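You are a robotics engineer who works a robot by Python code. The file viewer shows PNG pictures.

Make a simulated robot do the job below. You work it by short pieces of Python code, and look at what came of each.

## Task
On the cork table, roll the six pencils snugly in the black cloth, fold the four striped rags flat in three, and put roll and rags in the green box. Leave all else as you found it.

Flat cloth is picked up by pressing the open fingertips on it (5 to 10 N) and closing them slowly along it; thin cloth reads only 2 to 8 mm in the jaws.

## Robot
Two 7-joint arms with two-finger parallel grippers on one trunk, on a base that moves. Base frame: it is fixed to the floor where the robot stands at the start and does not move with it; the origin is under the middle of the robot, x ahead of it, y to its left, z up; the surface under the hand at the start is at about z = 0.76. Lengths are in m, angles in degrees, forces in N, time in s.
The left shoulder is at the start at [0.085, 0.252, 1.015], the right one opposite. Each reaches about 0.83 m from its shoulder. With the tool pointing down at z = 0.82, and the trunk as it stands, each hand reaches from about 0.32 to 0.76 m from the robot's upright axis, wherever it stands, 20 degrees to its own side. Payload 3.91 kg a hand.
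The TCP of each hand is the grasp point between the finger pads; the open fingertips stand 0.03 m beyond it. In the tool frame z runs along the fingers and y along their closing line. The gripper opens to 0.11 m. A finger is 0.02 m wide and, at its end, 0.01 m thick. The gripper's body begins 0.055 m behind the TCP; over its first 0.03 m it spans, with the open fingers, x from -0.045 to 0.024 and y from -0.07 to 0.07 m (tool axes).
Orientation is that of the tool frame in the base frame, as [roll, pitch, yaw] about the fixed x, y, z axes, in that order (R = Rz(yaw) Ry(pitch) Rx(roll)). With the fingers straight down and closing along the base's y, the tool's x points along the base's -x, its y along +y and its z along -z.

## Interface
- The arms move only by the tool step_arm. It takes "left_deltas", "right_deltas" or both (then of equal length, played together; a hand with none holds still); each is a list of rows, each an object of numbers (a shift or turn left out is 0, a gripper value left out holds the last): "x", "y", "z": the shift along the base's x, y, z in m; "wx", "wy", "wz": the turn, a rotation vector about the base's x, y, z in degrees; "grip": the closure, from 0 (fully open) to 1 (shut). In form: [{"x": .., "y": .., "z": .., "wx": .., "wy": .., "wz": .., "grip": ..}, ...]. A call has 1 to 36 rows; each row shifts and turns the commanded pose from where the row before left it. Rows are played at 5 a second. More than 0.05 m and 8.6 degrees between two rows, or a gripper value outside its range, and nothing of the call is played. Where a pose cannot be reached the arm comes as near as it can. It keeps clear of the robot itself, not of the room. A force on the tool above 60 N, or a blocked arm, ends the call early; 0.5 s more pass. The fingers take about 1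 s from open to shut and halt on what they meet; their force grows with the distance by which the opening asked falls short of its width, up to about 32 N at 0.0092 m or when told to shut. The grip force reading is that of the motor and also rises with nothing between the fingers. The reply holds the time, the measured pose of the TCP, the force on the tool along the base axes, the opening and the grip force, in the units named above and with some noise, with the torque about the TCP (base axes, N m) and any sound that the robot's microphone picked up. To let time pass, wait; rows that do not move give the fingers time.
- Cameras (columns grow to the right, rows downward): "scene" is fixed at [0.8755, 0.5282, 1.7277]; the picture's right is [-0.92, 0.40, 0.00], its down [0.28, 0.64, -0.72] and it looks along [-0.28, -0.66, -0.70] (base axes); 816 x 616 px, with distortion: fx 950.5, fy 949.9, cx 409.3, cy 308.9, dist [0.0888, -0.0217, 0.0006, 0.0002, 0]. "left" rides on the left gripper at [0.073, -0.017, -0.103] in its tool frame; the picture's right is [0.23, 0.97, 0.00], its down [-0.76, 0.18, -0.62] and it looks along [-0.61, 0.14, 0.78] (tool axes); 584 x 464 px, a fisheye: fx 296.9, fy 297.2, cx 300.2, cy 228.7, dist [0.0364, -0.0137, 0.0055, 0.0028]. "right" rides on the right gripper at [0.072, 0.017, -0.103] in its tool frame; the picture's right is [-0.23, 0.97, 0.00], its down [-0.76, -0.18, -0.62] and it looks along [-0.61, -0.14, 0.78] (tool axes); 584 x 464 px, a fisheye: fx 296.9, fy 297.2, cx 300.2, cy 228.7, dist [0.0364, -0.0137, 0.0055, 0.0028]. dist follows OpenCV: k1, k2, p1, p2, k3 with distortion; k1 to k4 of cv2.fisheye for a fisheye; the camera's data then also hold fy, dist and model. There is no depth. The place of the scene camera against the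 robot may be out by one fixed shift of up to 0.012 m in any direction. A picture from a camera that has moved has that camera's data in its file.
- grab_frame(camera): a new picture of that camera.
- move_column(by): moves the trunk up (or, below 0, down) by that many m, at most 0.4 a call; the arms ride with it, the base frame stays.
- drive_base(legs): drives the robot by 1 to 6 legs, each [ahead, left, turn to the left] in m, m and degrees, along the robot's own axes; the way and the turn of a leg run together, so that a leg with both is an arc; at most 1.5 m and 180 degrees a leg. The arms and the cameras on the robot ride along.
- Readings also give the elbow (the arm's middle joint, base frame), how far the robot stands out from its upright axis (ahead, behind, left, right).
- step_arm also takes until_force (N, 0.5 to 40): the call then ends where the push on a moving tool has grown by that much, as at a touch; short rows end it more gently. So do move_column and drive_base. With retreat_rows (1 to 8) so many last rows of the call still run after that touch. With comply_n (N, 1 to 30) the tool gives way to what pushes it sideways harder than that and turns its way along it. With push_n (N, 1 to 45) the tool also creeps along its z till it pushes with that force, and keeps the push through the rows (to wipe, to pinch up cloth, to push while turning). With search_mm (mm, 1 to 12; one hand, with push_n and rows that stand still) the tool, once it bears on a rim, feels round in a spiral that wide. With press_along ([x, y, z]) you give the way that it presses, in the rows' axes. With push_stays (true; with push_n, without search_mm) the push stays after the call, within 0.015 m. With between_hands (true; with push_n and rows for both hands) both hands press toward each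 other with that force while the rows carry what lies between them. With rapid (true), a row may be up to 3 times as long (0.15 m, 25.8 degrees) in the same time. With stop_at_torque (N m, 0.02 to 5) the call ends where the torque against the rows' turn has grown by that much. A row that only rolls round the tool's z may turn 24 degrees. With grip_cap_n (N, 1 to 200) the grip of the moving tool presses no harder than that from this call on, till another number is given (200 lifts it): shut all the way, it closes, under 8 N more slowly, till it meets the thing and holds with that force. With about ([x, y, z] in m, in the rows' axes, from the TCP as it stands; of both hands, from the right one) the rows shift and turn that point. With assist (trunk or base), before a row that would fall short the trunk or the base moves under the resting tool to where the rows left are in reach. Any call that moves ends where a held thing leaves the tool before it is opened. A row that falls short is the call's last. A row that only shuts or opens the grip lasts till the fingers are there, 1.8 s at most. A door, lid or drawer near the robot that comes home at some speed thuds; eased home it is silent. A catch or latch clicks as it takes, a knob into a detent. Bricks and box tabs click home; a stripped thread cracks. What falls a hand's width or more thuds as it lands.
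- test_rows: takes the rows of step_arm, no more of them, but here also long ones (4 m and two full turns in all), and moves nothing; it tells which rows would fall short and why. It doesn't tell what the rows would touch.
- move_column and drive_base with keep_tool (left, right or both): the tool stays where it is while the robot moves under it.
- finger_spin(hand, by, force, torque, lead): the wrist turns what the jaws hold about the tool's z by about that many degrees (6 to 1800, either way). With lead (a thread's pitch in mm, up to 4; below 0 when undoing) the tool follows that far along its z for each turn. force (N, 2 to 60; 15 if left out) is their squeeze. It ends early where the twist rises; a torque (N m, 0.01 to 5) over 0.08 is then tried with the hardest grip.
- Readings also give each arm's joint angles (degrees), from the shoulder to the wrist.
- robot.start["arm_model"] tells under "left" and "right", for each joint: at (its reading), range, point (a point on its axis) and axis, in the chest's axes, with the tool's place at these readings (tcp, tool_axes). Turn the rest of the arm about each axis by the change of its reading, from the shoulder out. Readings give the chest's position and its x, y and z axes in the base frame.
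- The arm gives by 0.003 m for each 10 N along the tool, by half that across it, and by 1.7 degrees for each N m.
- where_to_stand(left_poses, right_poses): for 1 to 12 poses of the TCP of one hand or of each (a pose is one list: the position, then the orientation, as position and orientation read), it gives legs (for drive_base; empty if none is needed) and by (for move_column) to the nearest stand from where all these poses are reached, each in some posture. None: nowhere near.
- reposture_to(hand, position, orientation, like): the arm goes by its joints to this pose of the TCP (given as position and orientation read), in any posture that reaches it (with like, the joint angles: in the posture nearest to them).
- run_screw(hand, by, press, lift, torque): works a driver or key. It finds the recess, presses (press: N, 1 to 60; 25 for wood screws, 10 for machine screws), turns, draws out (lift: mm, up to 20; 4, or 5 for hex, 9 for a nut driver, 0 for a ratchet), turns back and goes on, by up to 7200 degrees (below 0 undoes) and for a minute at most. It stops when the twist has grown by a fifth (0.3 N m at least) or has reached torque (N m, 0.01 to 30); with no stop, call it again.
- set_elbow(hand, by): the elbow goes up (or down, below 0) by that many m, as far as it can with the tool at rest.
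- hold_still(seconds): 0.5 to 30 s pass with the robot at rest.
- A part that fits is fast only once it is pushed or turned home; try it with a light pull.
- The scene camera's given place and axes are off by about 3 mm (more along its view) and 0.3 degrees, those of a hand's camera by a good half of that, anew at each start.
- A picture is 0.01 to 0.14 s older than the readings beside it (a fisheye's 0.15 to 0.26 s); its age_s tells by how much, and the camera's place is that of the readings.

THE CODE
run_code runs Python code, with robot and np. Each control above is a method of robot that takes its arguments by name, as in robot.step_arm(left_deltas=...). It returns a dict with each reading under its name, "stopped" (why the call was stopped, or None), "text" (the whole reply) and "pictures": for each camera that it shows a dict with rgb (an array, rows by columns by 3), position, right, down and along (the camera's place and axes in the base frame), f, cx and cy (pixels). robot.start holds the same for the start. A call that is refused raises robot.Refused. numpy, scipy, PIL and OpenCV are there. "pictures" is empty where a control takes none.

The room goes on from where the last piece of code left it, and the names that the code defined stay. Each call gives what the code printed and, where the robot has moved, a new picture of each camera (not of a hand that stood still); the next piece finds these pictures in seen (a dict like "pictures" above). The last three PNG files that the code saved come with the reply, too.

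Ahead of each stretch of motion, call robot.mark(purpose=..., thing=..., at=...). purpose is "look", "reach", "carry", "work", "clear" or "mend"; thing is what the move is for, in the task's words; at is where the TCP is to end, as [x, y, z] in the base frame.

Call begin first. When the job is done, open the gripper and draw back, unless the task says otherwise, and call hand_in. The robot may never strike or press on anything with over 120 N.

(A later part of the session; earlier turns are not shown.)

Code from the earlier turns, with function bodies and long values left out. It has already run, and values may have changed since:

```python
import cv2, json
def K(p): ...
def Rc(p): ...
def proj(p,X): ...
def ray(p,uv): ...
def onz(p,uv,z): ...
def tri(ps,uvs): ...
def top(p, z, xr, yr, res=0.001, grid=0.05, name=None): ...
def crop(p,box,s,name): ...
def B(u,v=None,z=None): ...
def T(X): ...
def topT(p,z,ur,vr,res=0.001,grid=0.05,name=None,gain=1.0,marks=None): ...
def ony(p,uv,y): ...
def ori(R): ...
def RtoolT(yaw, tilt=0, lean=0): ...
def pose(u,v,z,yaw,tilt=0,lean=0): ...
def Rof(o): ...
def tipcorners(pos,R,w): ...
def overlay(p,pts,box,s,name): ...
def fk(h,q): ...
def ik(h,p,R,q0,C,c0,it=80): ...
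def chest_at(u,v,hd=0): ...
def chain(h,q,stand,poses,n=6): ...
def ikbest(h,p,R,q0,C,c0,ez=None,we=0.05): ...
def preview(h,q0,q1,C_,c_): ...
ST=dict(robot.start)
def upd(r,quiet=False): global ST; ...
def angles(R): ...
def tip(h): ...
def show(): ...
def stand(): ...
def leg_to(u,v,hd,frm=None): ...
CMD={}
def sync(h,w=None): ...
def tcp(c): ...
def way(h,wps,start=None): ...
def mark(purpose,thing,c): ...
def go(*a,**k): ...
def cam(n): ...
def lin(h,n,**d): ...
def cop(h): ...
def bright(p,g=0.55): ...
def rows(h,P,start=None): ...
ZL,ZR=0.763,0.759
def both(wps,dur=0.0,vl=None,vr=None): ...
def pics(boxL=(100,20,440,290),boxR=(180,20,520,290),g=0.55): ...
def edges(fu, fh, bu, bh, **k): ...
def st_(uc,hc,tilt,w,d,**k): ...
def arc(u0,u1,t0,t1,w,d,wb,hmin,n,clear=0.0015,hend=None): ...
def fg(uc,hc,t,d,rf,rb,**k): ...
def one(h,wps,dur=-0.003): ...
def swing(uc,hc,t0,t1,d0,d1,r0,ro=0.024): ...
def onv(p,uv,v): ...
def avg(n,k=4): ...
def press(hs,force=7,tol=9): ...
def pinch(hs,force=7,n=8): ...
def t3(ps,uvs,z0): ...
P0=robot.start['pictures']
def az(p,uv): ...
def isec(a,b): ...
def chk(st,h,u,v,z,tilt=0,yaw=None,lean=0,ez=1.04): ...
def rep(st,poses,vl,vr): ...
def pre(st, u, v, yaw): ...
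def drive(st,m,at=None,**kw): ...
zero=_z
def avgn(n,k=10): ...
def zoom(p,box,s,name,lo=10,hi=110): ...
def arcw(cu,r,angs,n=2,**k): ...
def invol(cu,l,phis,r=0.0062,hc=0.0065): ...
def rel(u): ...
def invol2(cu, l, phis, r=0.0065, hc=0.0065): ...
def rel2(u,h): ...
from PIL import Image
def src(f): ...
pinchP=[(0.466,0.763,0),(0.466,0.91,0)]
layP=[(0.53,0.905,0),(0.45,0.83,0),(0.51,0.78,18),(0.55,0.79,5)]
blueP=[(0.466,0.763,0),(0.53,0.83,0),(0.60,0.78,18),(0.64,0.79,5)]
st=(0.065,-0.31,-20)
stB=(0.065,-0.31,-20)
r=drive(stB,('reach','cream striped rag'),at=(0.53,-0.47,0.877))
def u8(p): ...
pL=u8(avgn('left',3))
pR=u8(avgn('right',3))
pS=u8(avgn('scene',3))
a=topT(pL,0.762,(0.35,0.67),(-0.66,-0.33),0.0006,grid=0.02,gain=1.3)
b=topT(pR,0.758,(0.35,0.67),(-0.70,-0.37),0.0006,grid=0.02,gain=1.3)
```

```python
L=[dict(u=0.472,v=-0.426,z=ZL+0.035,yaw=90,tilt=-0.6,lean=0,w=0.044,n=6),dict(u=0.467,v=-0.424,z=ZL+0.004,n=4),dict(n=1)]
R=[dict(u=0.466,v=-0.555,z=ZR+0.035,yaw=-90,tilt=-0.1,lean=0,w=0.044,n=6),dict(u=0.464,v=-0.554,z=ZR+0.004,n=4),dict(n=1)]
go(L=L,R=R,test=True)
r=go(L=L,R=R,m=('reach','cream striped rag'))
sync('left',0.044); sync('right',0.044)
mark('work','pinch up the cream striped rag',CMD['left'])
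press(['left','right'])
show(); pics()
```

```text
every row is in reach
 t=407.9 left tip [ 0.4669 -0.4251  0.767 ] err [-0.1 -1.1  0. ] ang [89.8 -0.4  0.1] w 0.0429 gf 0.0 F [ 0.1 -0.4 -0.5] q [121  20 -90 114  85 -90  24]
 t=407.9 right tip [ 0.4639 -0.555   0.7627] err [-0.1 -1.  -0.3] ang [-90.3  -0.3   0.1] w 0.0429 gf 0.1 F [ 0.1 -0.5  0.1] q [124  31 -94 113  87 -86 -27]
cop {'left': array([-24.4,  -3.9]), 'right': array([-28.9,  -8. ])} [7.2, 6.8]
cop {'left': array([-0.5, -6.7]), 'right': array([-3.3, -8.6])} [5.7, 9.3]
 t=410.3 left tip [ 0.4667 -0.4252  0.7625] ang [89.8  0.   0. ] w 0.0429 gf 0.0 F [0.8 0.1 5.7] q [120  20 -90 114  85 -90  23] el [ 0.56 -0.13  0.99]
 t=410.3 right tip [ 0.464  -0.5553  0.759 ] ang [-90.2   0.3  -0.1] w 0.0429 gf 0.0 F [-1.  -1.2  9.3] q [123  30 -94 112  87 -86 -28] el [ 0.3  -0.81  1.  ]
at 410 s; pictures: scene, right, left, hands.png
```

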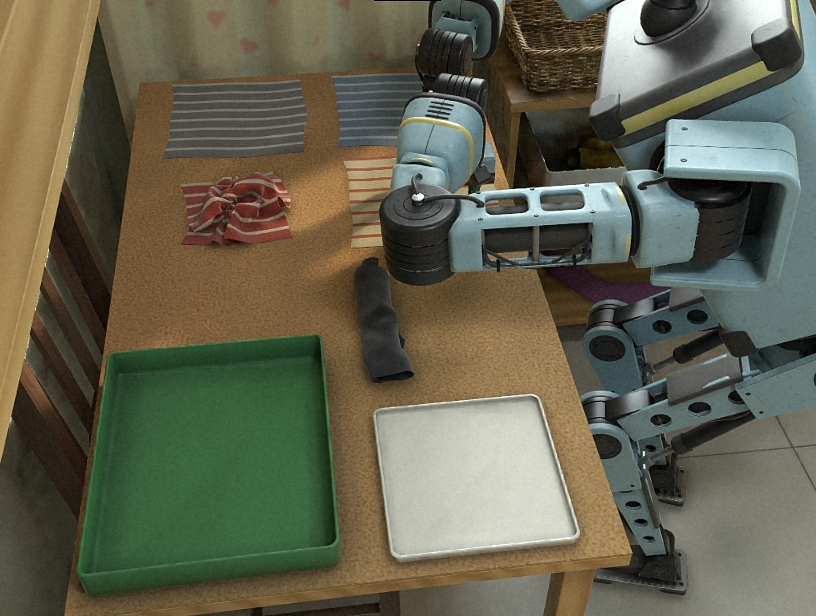

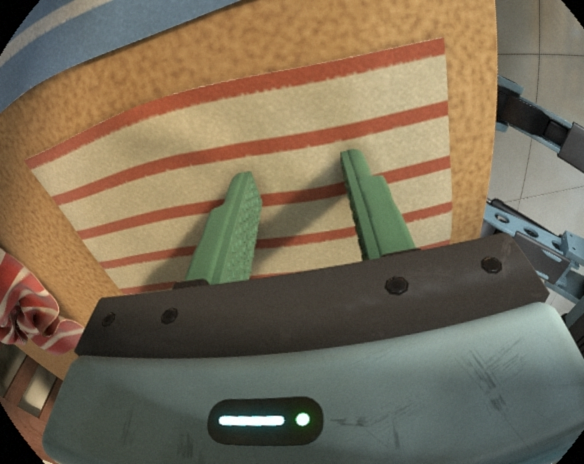

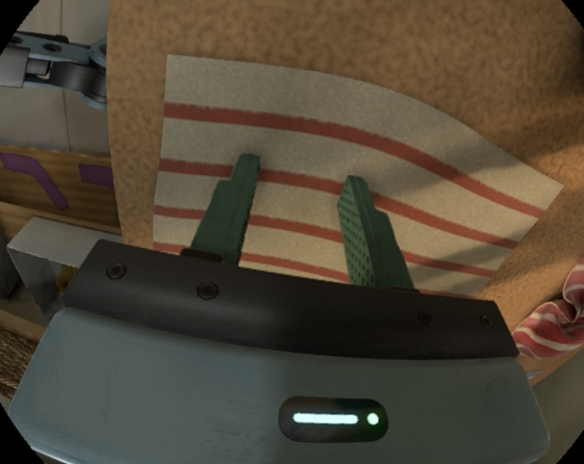

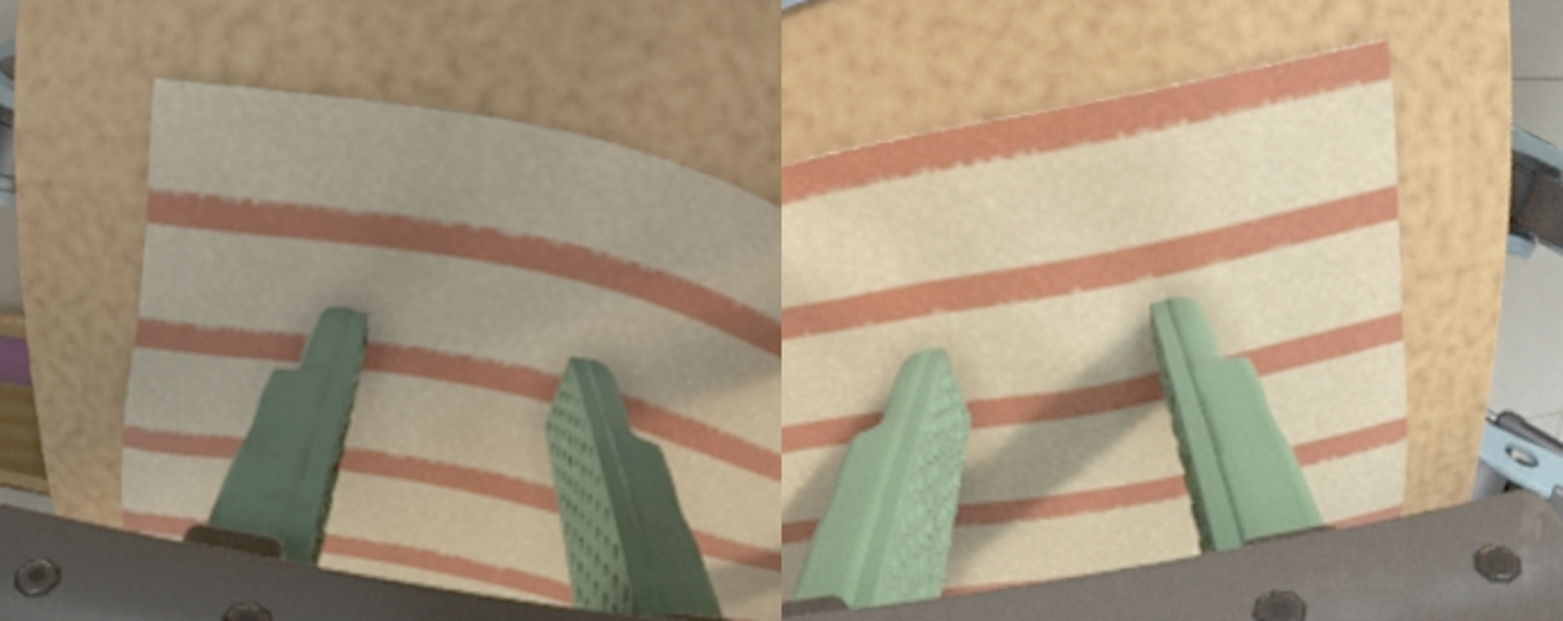

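```python
mark('work','pinch up the cream striped rag',CMD['left'])
pinch(['left','right'])
pics()
```

```text
t=414.1 left tip [ 0.4656 -0.4254  0.7626] err [0. 0. 0.] ang [89.7 -0.1 -0.2] w 0.0021 gf 29.8 F [-2.  -1.2  6.1] q [120  20 -90 114  85 -90  24]
 t=414.1 right tip [ 0.4635 -0.5546  0.7591] err [0. 0. 0.] ang [-90.1   0.4  -0.1] w 0.0021 gf 31.9 F [-0.  -0.3  5.8] q [123  30 -94 112  87 -86 -28]
at 414 s; pictures: scene, right, left, hands.png
```

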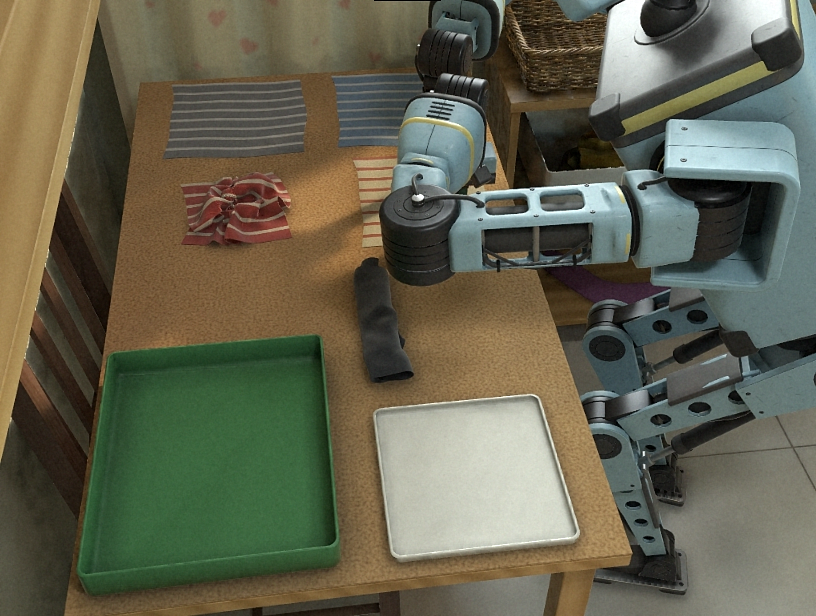

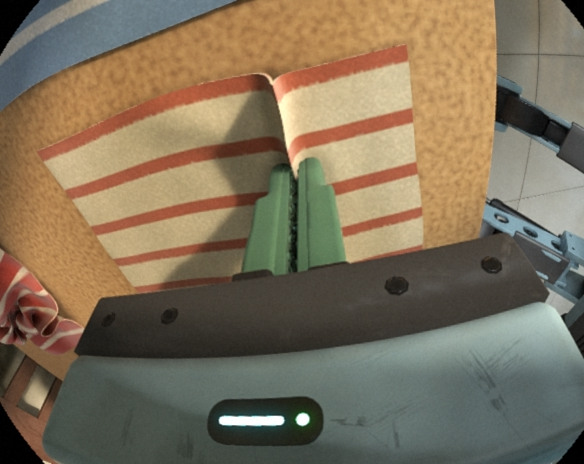

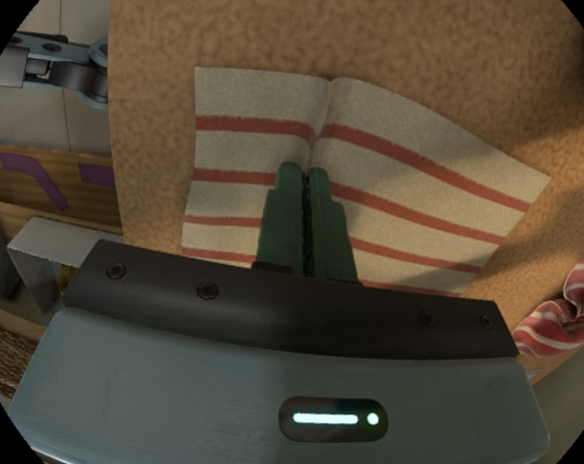

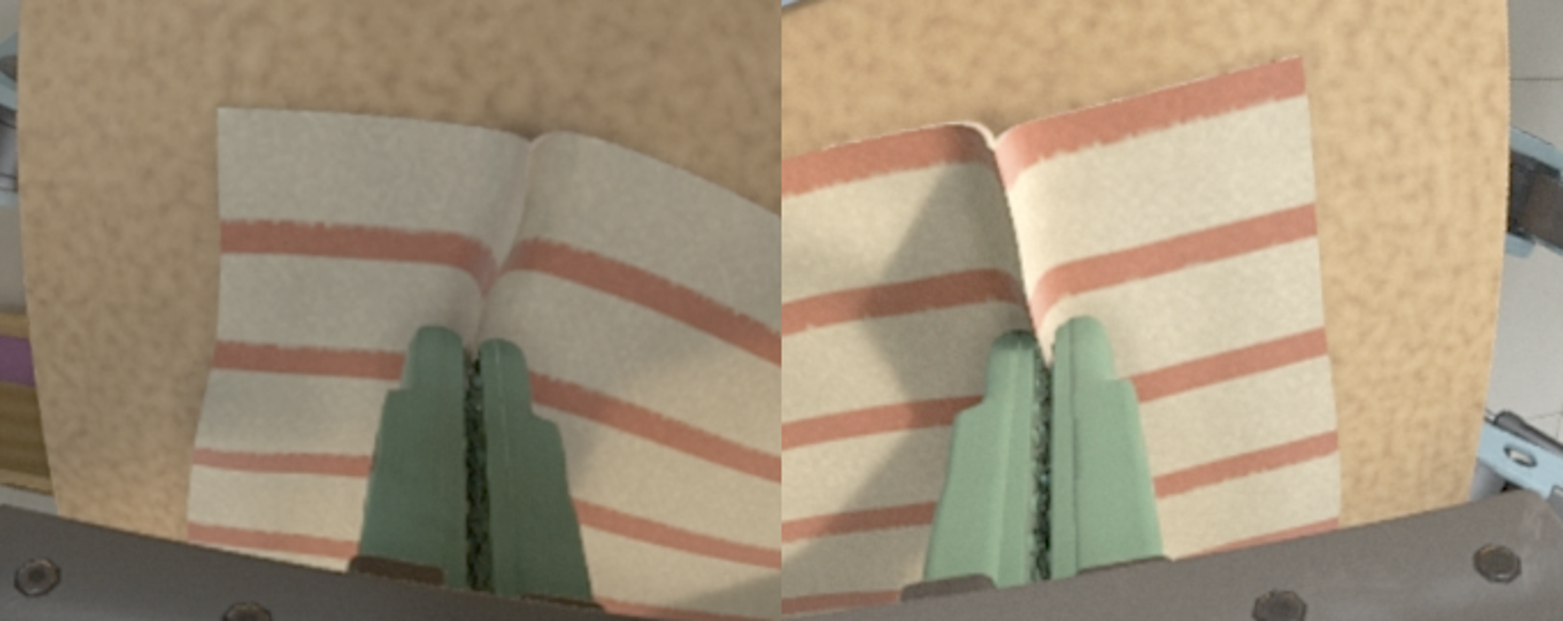

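```python
def tops(ur,vl,vr,res=0.0005,zl=0.762,zr=0.758,grid=0.02,gain=1.3,k=3):
    global pL,pR
    pL=u8(avgn('left',k)); pR=u8(avgn('right',k))
    def lab(im,ur,vr):
        for x in np.arange(np.ceil(ur[0]/grid)*grid,ur[1],grid):
            r=int(round((ur[1]-x)/res)); cv2.putText(im,'%d'%round(x*1000),(2,r-2),0,0.4,(255,255,255),1)
        for y in np.arange(np.ceil(vr[0]/grid)*grid,vr[1],grid):
            c=int(round((vr[1]-y)/res)); cv2.putText(im,'%d'%round(-y*1000),(c+2,12),0,0.38,(255,255,255),1)
        ov=im.copy()
        for x in np.arange(np.ceil(ur[0]/grid)*grid,ur[1],grid):
            r=int(round((ur[1]-x)/res)); cv2.line(ov,(0,r),(im.shape[1],r),(0,255,255),1)
        for y in np.arange(np.ceil(vr[0]/grid)*grid,vr[1],grid):
            c=int(round((vr[1]-y)/res)); cv2.line(ov,(c,0),(c,im.shape[0]),(0,255,255),1)
        return cv2.addWeighted(ov,0.25,im,0.75,0)
    a=lab(topT(pL,zl,ur,vl,res,grid=None,gain=gain),ur,vl); b=lab(topT(pR,zr,ur,vr,res,grid=None,gain=gain),ur,vr)
    Image.fromarray(np.hstack([a,np.full((a.shape[0],6,3),255,np.uint8),b])).save('top.png')
tops((0.37,0.65),(-0.52,-0.34),(-0.64,-0.46),res=0.0004)
```

```text
at 414 s; pictures: top.png
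```

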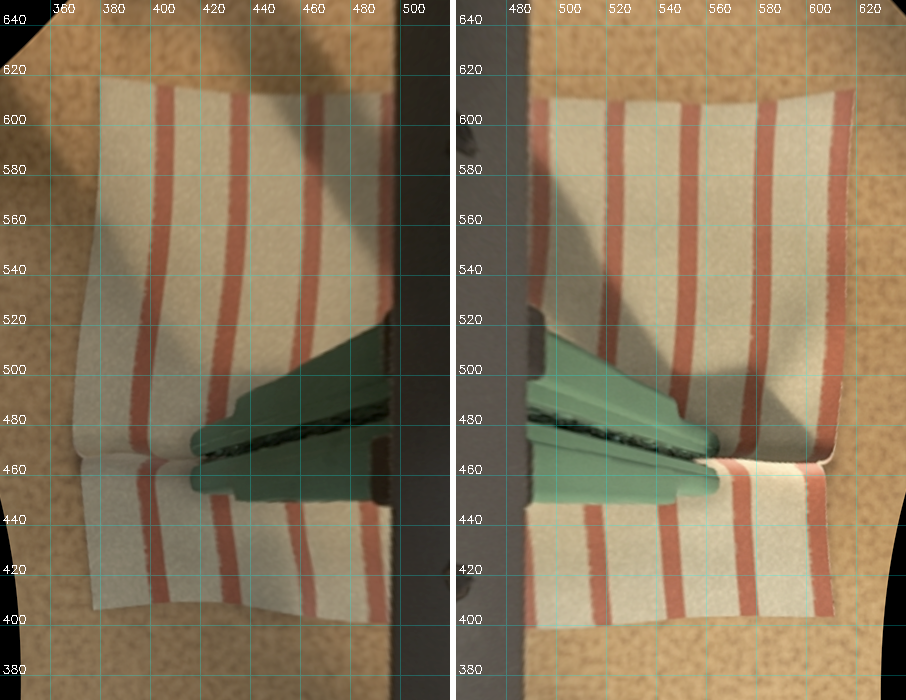

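```python
sync('left',0.0); sync('right',0.0)
L=[dict(u=0.470,dz=0.025,n=2),dict(u=0.500,dv=0.01,z=ZL+0.100,n=4),dict(u=0.522,dv=0.06,z=ZL+0.155,n=4),dict(u=0.528,v=-0.3055,z=ZL+0.158,tilt=-0.1,yaw=90,lean=0,n=4),dict(n=2)]
R=[dict(u=0.468,dz=0.025,n=2),dict(u=0.498,dv=0.01,z=ZR+0.100,n=4),dict(u=0.520,dv=0.06,z=ZR+0.155,n=4),dict(u=0.526,v=-0.4345,z=ZR+0.158,tilt=0.4,yaw=-90,lean=0,n=4),dict(n=2)]
go(L=L,R=R,test=True)
r=go(L=L,R=R,m=('work','fold the cream striped rag in three'))
```

```text
every row is in reach
 t=417.4 left tip [ 0.5293 -0.3054  0.9173] err [ 1.3  0.1 -3.7] ang [90.3  0.1  0.2] w 0.0021 gf 30.1 F [-0.3 -0.1 -0.3] q [ 135   41  -79  118  105 -102    9]
 t=417.4 right tip [ 0.5267 -0.4345  0.9129] err [ 0.7  0.  -4.1] ang [-89.8   0.4   0.3] w 0.0021 gf 32.0 F [ 0.1 -0.2 -0.1] q [137   6 -84  88 102 -98 -27]
at 417 s; pictures: scene, right, left
```

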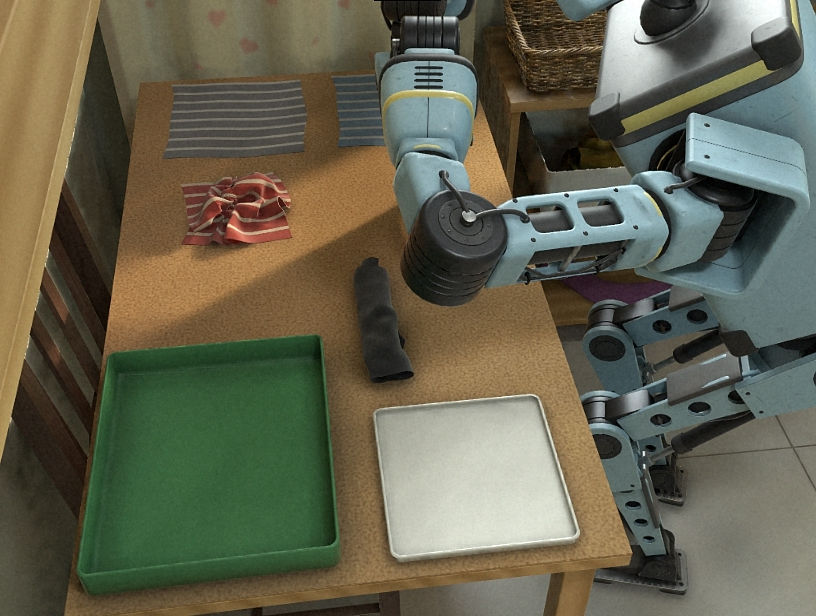

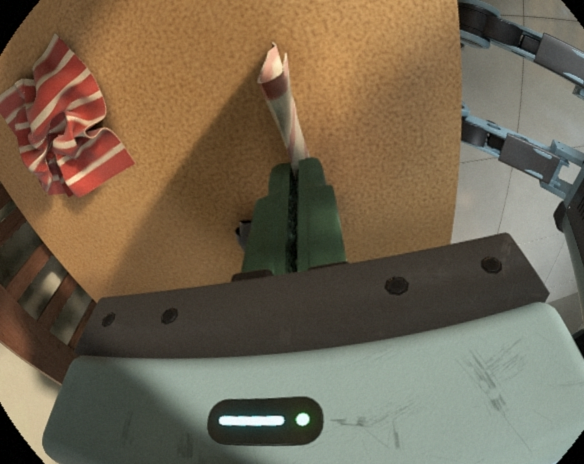

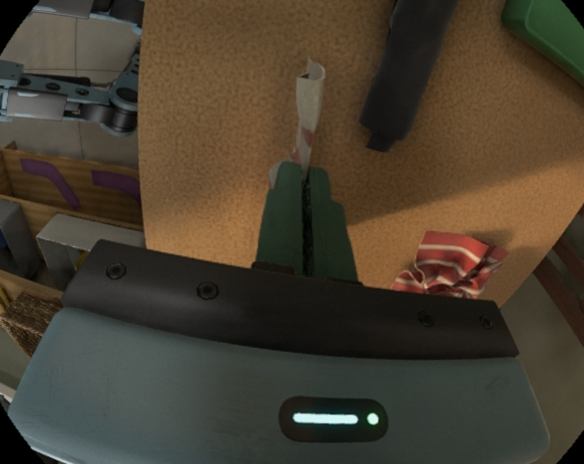

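```python
sync('left',0.0); sync('right',0.0)
W=both([dict(u=0.518,h=0.138,n=2),dict(u=0.490,h=0.112,n=3),dict(u=0.456,h=0.080,n=3),dict(u=0.444,h=0.067,n=3),dict(n=1)],dur=-0.002)
go(**W,test=True)
r=go(**W,m=('work','fold the cream striped rag in three'))
tops((0.38,0.60),(-0.40,-0.22),(-0.52,-0.34),res=0.0004)
```

```text
every row is in reach
 t=420.7 left tip [ 0.444  -0.3054  0.8299] err [-0.   0.  -0.1] ang [90.3  0.2  0.3] w 0.0021 gf 30.1 F [-0.3 -0.5 -0.5] q [128  39 -85 136  97 -93  27]
 t=420.7 right tip [ 0.4417 -0.4348  0.8262] err [-0.3 -0.4  0.2] ang [-89.7   0.4   0.3] w 0.0021 gf 32.0 F [ 0.2 -0.   0.1] q [130  13 -89 112  96 -90 -11]
at 421 s; pictures: scene, right, left, top.png
```

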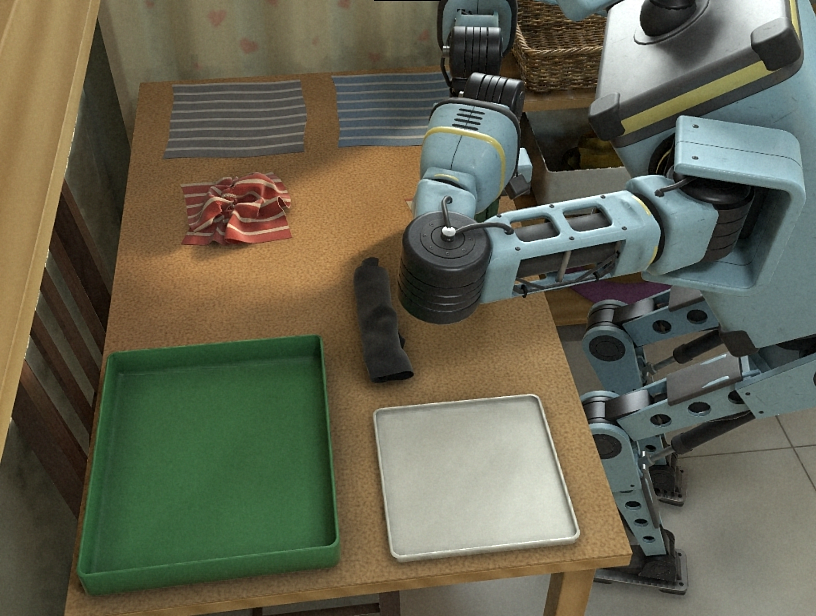

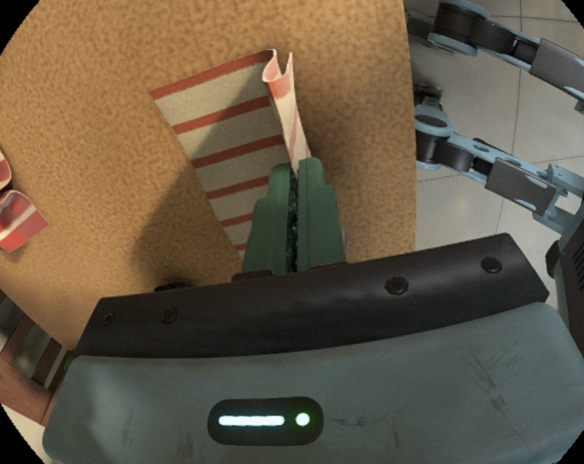

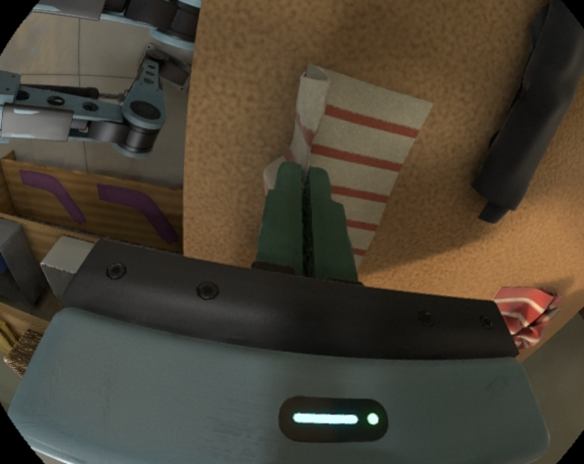

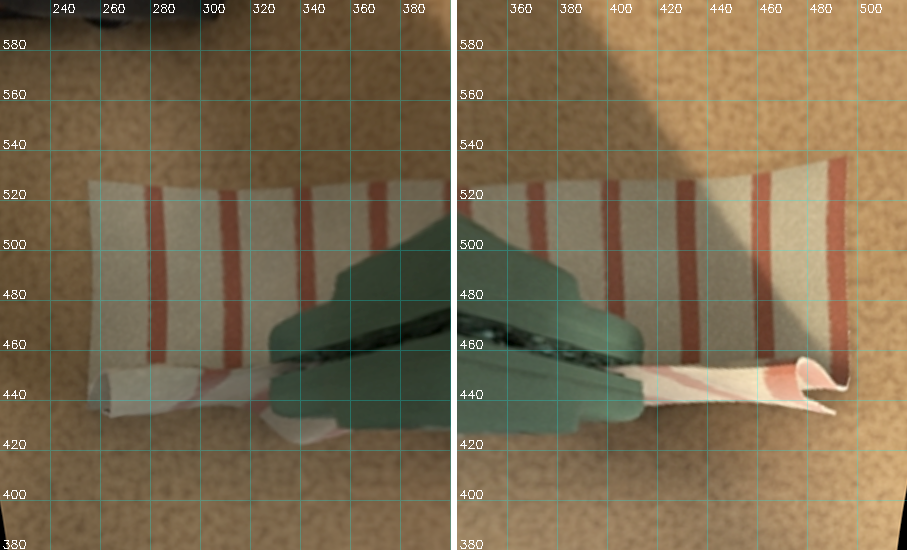

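```python
W=both([dict(u=0.470,h=0.059,tilt=6,n=3),dict(u=0.492,h=0.041,tilt=13,n=3),dict(u=0.504,h=0.024,tilt=17,n=2),dict(u=0.507,h=0.014,tilt=19,n=2),dict(n=1)],dur=0.0)
go(**W,test=True)
r=go(**W,m=('work','fold the cream striped rag in three'))
tops((0.40,0.58),(-0.40,-0.22),(-0.52,-0.34),res=0.0004,zl=0.766,zr=0.762)
```

```text
every row is in reach
 t=423.2 left tip [ 0.5069 -0.3053  0.7774] err [-0.1  0.1  0.4] ang [90.1 18.3  0.2] w 0.0021 gf 30.5 F [ 0.1 -0.1 -0.1] q [118  43 -87 114 103 -91   1]
 t=423.2 right tip [ 0.5067 -0.4348  0.7736] err [-0.3 -0.3  0.6] ang [-89.9  19.1   0.2] w 0.0021 gf 31.6 F [ 0.4  0.2 -0.1] q [122   2 -92  77 104 -98 -34]
at 423 s; pictures: scene, right, left, top.png
```

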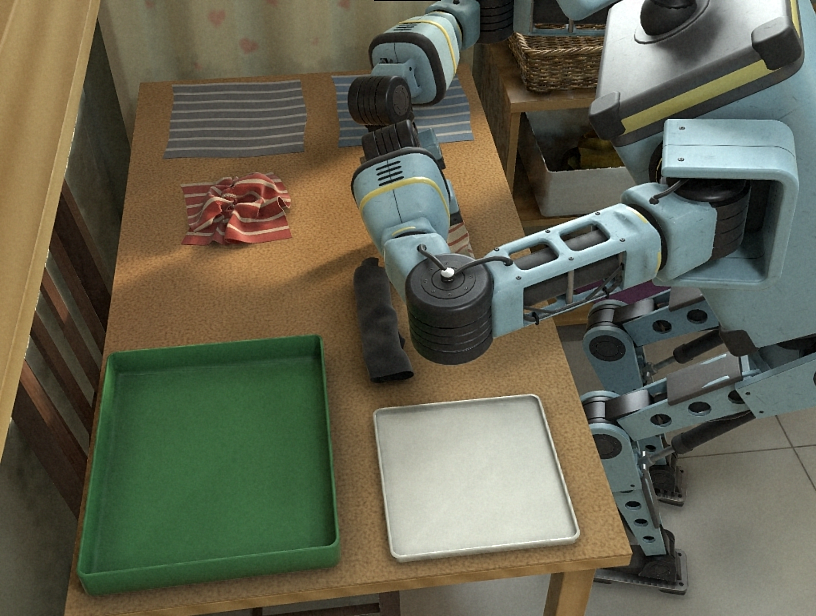

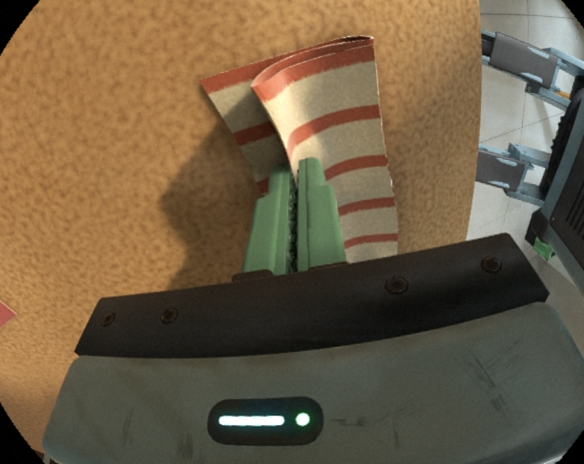

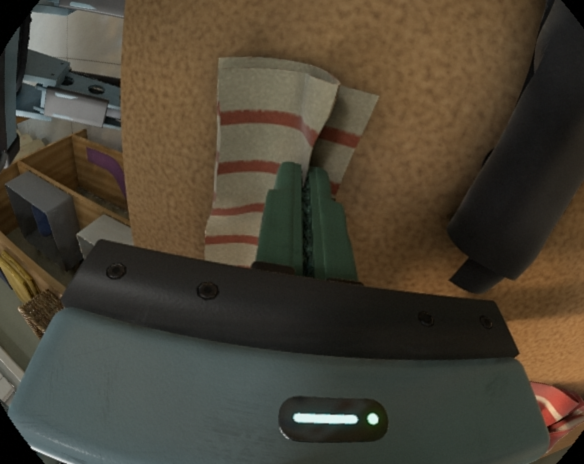

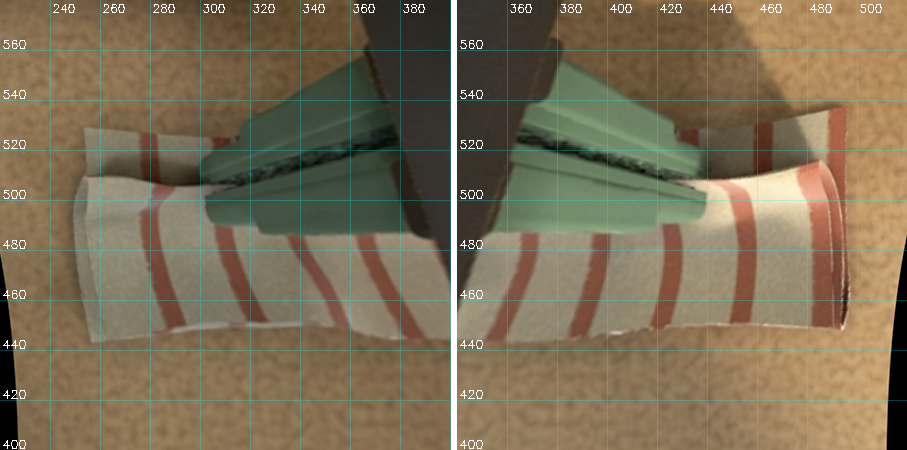

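```python
W=both(rel2(0.507,0.014),dur=0.0)
r=go(**W,m=('clear','cream striped rag'))
tops((0.40,0.58),(-0.40,-0.22),(-0.52,-0.34),res=0.0004,zl=0.766,zr=0.762)
```

```text
t=425.5 left tip [ 0.5248 -0.3055  0.7879] err [-0.2 -0.1  0.4] ang [90.2  4.3  0.3] w 0.0606 gf 0.1 F [-0.1 -0.2 -0.4] q [123  43 -89 120  93 -90   7]
 t=425.5 right tip [ 0.5242 -0.4349  0.7844] err [-0.8 -0.4  0.9] ang [-89.8   4.8  -0. ] w 0.0603 gf 0.0 F [-0.1 -0.2 -0.2] q [126   6 -93  88  96 -89 -28]
at 426 s; pictures: scene, right, left, top.png
```

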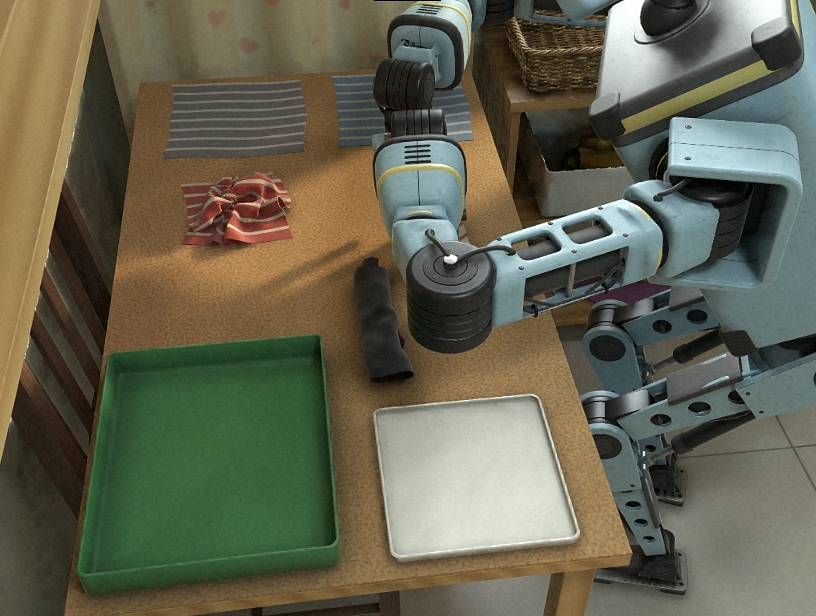

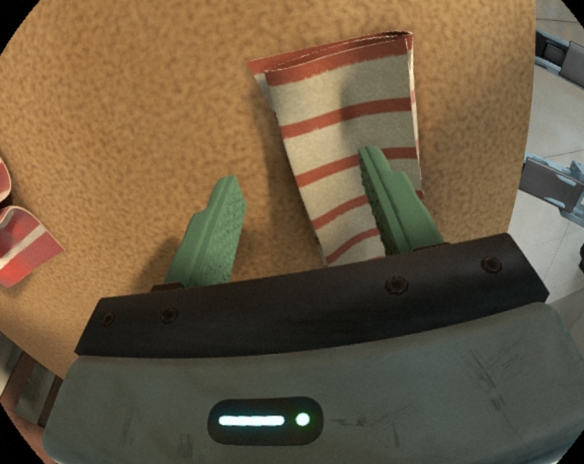

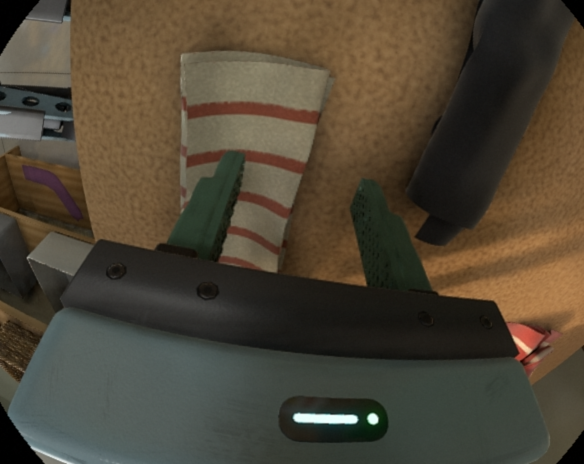

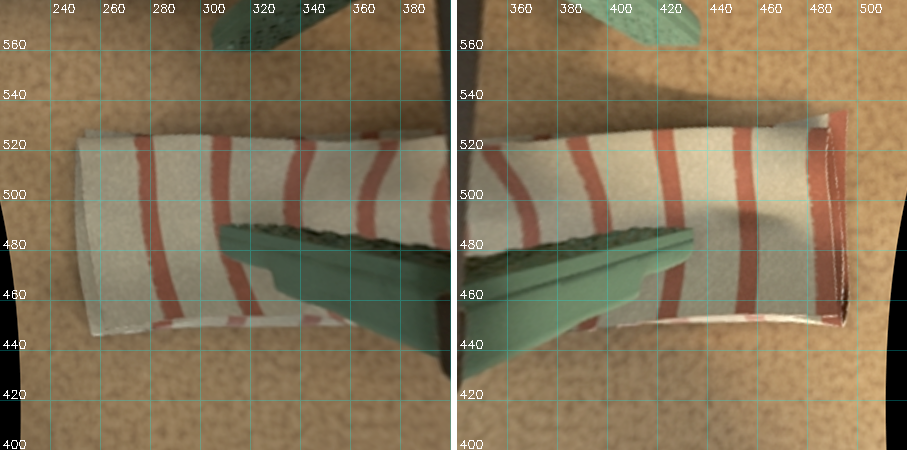

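```python
print('blue pinch',rep(stand(),[(0.466,0.763,0),(0.50,0.86,0)],-0.563,-0.693),'lay',rep(stand(),[(0.638,0.915,0),(0.555,0.83,0),(0.618,0.777,19),(0.636,0.79,5)],-0.42,-0.55))
R=[dict(u=0.520,v=-0.47,z=ZR+0.050,tilt=2,w=0.075,n=3),dict(u=0.510,v=-0.655,z=ZR+0.040,tilt=0.4,yaw=-90,lean=0,w=0.10,n=7),dict(u=0.509,v=-0.672,z=ZR+0.005,n=4),dict(n=1)]
go(R=R,test=True)
r=go(R=R,m=('reach','blue striped rag'))
show()
tops((0.36,0.66),(-0.40,-0.22),(-0.90,-0.58),res=0.0005)
```

```text
blue pinch (np.float64(19.1), 77, np.float64(0.22), np.float64(-0.87)) lay (np.float64(15.1), 32, np.float64(0.33), np.float64(-0.76))
every row is in reach
 t=428.7 right tip [ 0.5083 -0.6723  0.7642] err [-0.7 -0.3  0.2] ang [-90.1   0.5  -0.3] w 0.0993 gf 0.0 F [ 0.1 -0.2  0. ] q [124  39 -94  99  88 -86 -50]
 t=428.7 left tip [ 0.5247 -0.3054  0.7877] ang [90.2  4.3  0.3] w 0.0606 gf 0.1 F [-0.3 -0.4 -0.3] q [123  43 -89 120  93 -90   7] el [0.55 0.   1.01]
 t=428.7 right tip [ 0.5083 -0.6723  0.7642] ang [-90.1   0.5  -0.3] w 0.0993 gf 0.0 F [ 0.1 -0.2  0. ] q [124  39 -94  99  88 -86 -50] el [ 0.26 -0.85  1.01]
at 429 s; pictures: scene, right, top.png
```

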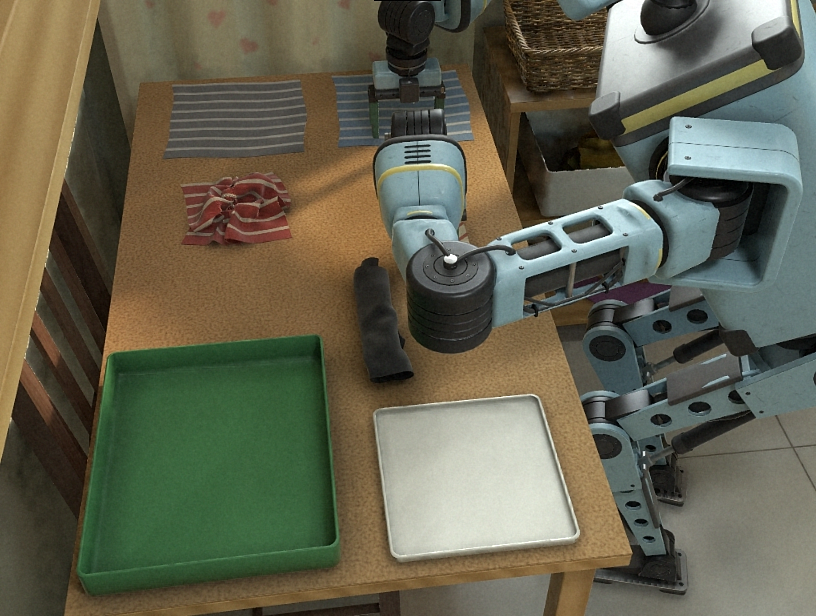

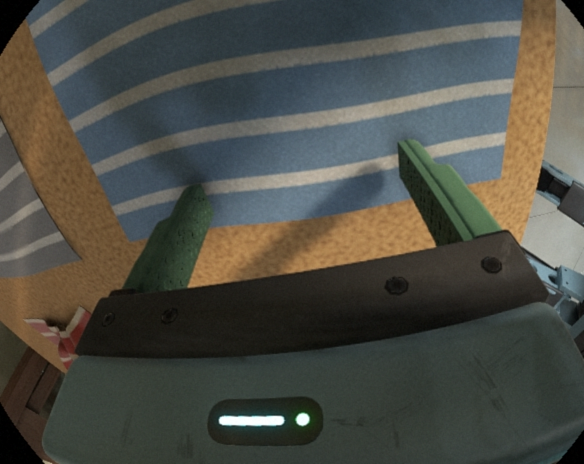

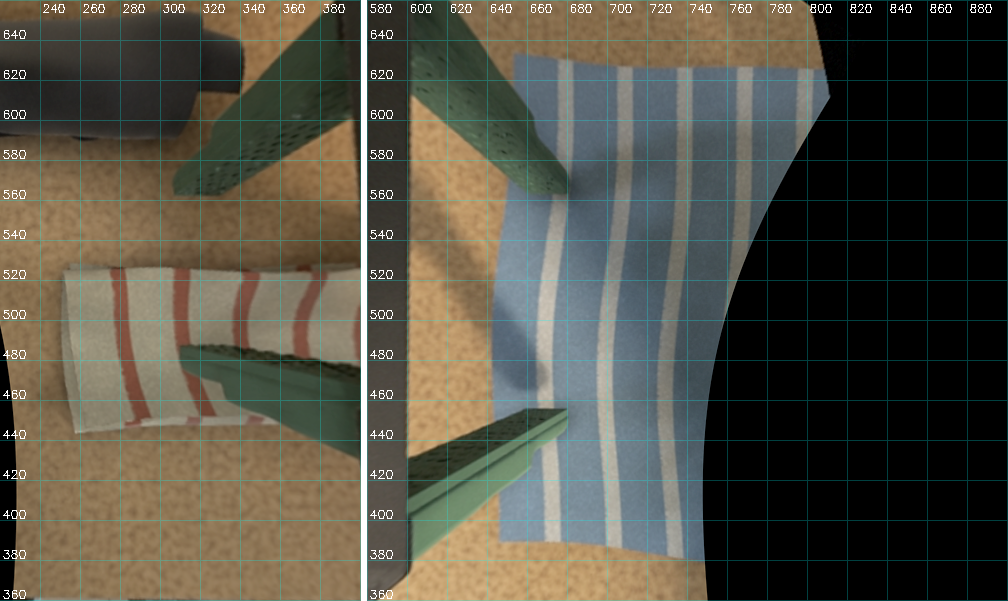

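```python
sync('right',0.10); zero(['right'])
R=[dict(dz=-0.003,n=1),dict(n=4),dict(dv=0.012,n=2),dict(dv=0.111,n=9),dict(dv=0.012,n=2),dict(n=1)]
r=go(R=R,m=('work','slide the blue striped rag into reach'),push_n=5)
print(cop('right'))
tops((0.36,0.66),(-0.40,-0.22),(-0.78,-0.46),res=0.0005)
```

```text
t=432.7 right tip [ 0.5088 -0.5385  0.7593] err [0. 0. 0.] ang [-90.1   0.2  -0.6] w 0.0993 gf 0.0 F [-0.  -2.4  4.1] q [122  23 -92 101  86 -88 -32]
[7.1 2.8]
at 433 s; pictures: scene, right, top.png
```

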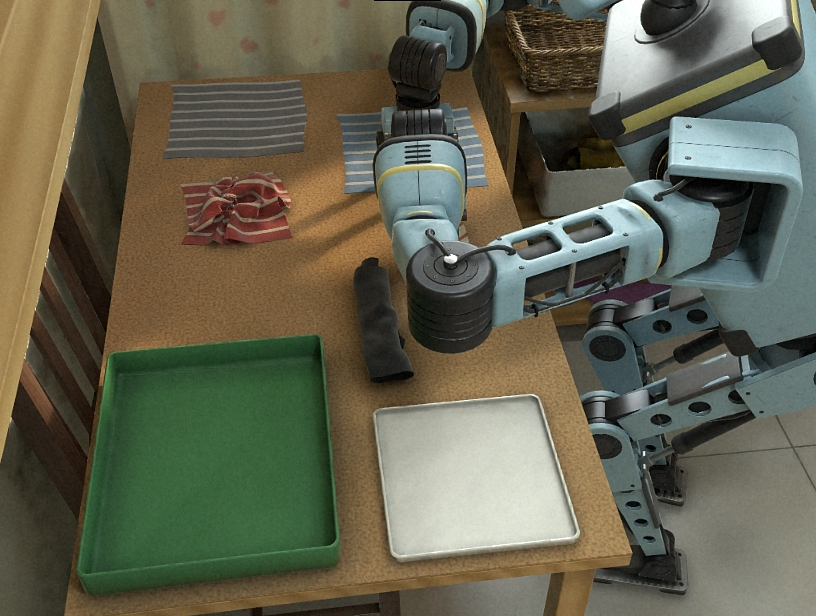

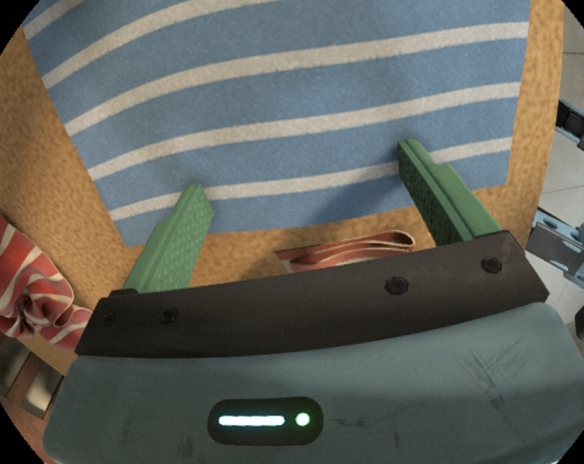

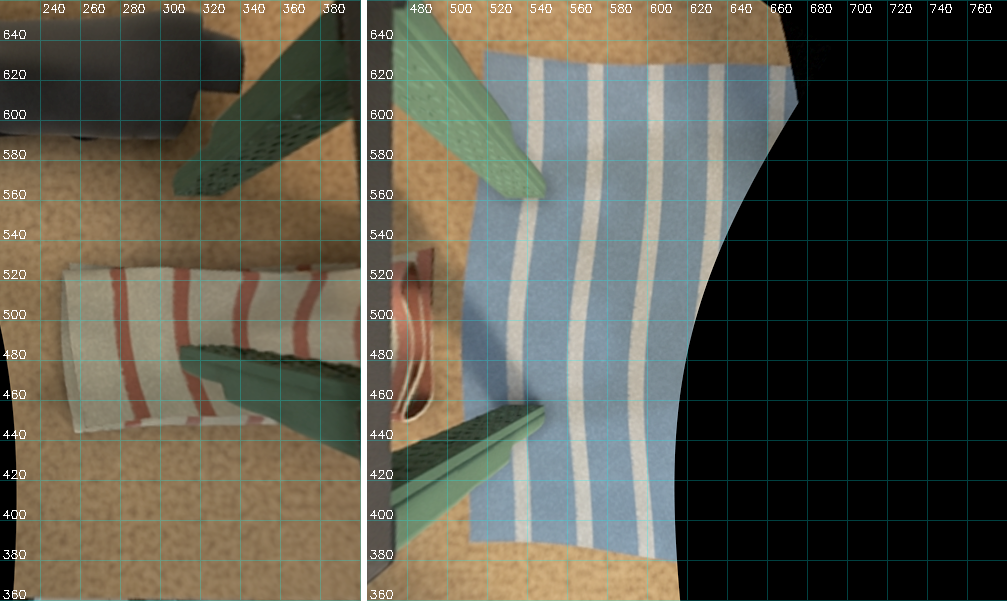

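```python
sync('right',0.10)
L=[dict(u=0.520,v=-0.33,z=ZL+0.048,tilt=2,n=3),dict(u=0.470,v=-0.550,z=ZL+0.038,yaw=90,tilt=-0.2,lean=0,w=0.044,n=8),dict(u=0.465,v=-0.562,z=ZL+0.004,n=4),dict(n=1)]
R=[dict(dz=0.028,dv=-0.005,n=3),dict(u=0.466,v=-0.685,z=ZR+0.038,yaw=-90,tilt=0.4,lean=0,w=0.044,n=8),dict(u=0.462,v=-0.692,z=ZR+0.006,n=4),dict(n=1)]
go(L=L,R=R,test=True)
r=go(L=L,R=R,m=('reach','blue striped rag'))
sync('left',0.044); sync('right',0.044)
show()
tops((0.36,0.66),(-0.66,-0.48),(-0.78,-0.60),res=0.0004)
```

```text
every row is in reach
 t=436.9 left tip [ 0.4652 -0.5609  0.7677] err [0.2 1.1 0.7] ang [90.3 -0.3  0.2] w 0.0450 gf 0.1 F [-0.1 -0.2  0.1] q [122  -3 -92  84  87 -89  17]
 t=436.9 right tip [ 0.4611 -0.6903  0.7629] err [-0.9  1.7 -2.1] ang [-90.    0.6   0.4] w 0.0432 gf 0.1 F [ 0.1 -0.1  0. ] q [120  48 -90 109  87 -88 -49]
 t=436.9 left tip [ 0.4652 -0.5609  0.7677] ang [90.3 -0.3  0.2] w 0.0450 gf 0.1 F [-0.1 -0.2  0.1] q [122  -3 -92  84  87 -89  17] el [ 0.53 -0.26  1.  ]
 t=436.9 right tip [ 0.4611 -0.6903  0.7629] ang [-90.    0.6   0.4] w 0.0432 gf 0.1 F [ 0.1 -0.1  0. ] q [120  48 -90 109  87 -88 -49] el [ 0.21 -0.87  0.99]
at 437 s; pictures: scene, right, left, top.png
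```

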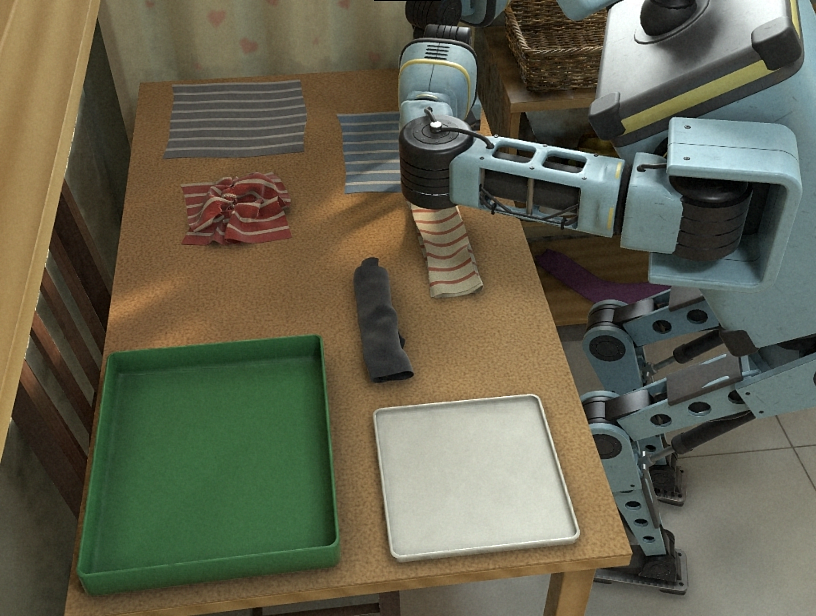

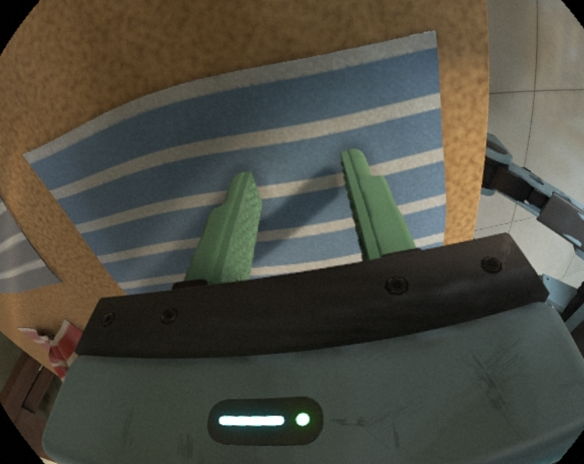

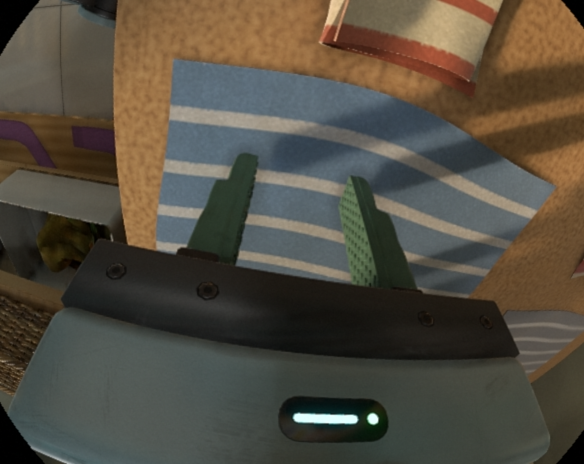

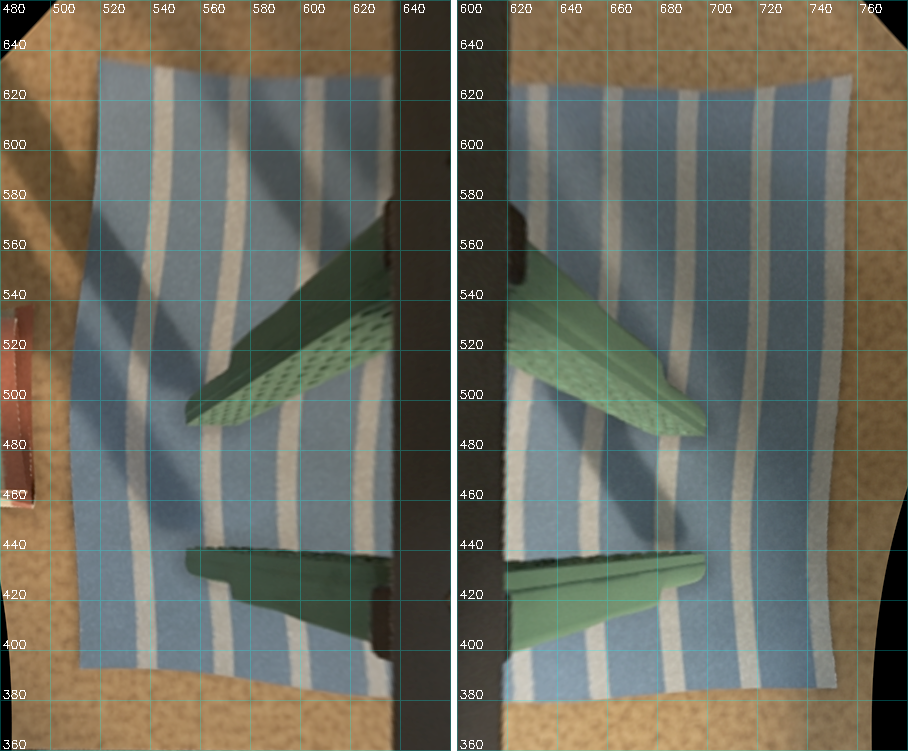

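```python
def press(hs,force=7,tol=9,du=0.0):
    zero(hs); K_={'left':'L','right':'R'}
    go(**{K_[h]:[dict(dz=-0.002,du=du,n=1),dict(n=5)] for h in hs},push_n=force,grip_cap_n=200,quiet=True)
    for it in range(2):
        c={h:cop(h) for h in hs}; print('cop',c,[ST[h+'_force'][2] for h in hs])
        mv={}
        for h in hs:
            yaw=CMD[h][3]; ax=np.array([np.sin(np.radians(yaw)),-np.cos(np.radians(yaw))])
            e=float(c[h]@ax)
            if abs(e)>tol:
                k=-np.clip(e/35,-0.6,0.6); mv[h]=dict(dtilt=k*ax[0],dlean=-k*ax[1],n=1)
        if not mv: break
        go(**{K_[h]:[mv.get(h,dict(n=1)),dict(n=3)] for h in hs},push_n=force,quiet=True)
    else: print('cop',{h:cop(h) for h in hs})
mark('work','pinch up the blue striped rag',CMD['left'])
press(['left','right'],du=0.002)
pinch(['left','right'])
tops((0.36,0.66),(-0.66,-0.48),(-0.78,-0.60),res=0.0004)
```

```text
cop {'left': array([-5.6,  2.4]), 'right': array([11.1,  1.6])} [5.6, 6.2]
cop {'left': array([-1.7, -5.6]), 'right': array([5.4, 1.2])} [7.6, 6.3]
 t=448.0 left tip [ 0.4664 -0.5611  0.7627] err [0. 0. 0.] ang [90.1 -0.1 -0.3] w 0.0057 gf 3.3 F [-1.8 -1.6  7.1] q [121  -3 -92  84  86 -88  17]
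 t=448.0 right tip [ 0.4629 -0.69    0.7592] err [0. 0. 0.] ang [-90.   -0.    0.4] w 0.0021 gf 32.0 F [-1.2  0.4  6.9] q [120  48 -89 109  86 -88 -49]
at 448 s; pictures: scene, right, left, top.png
```

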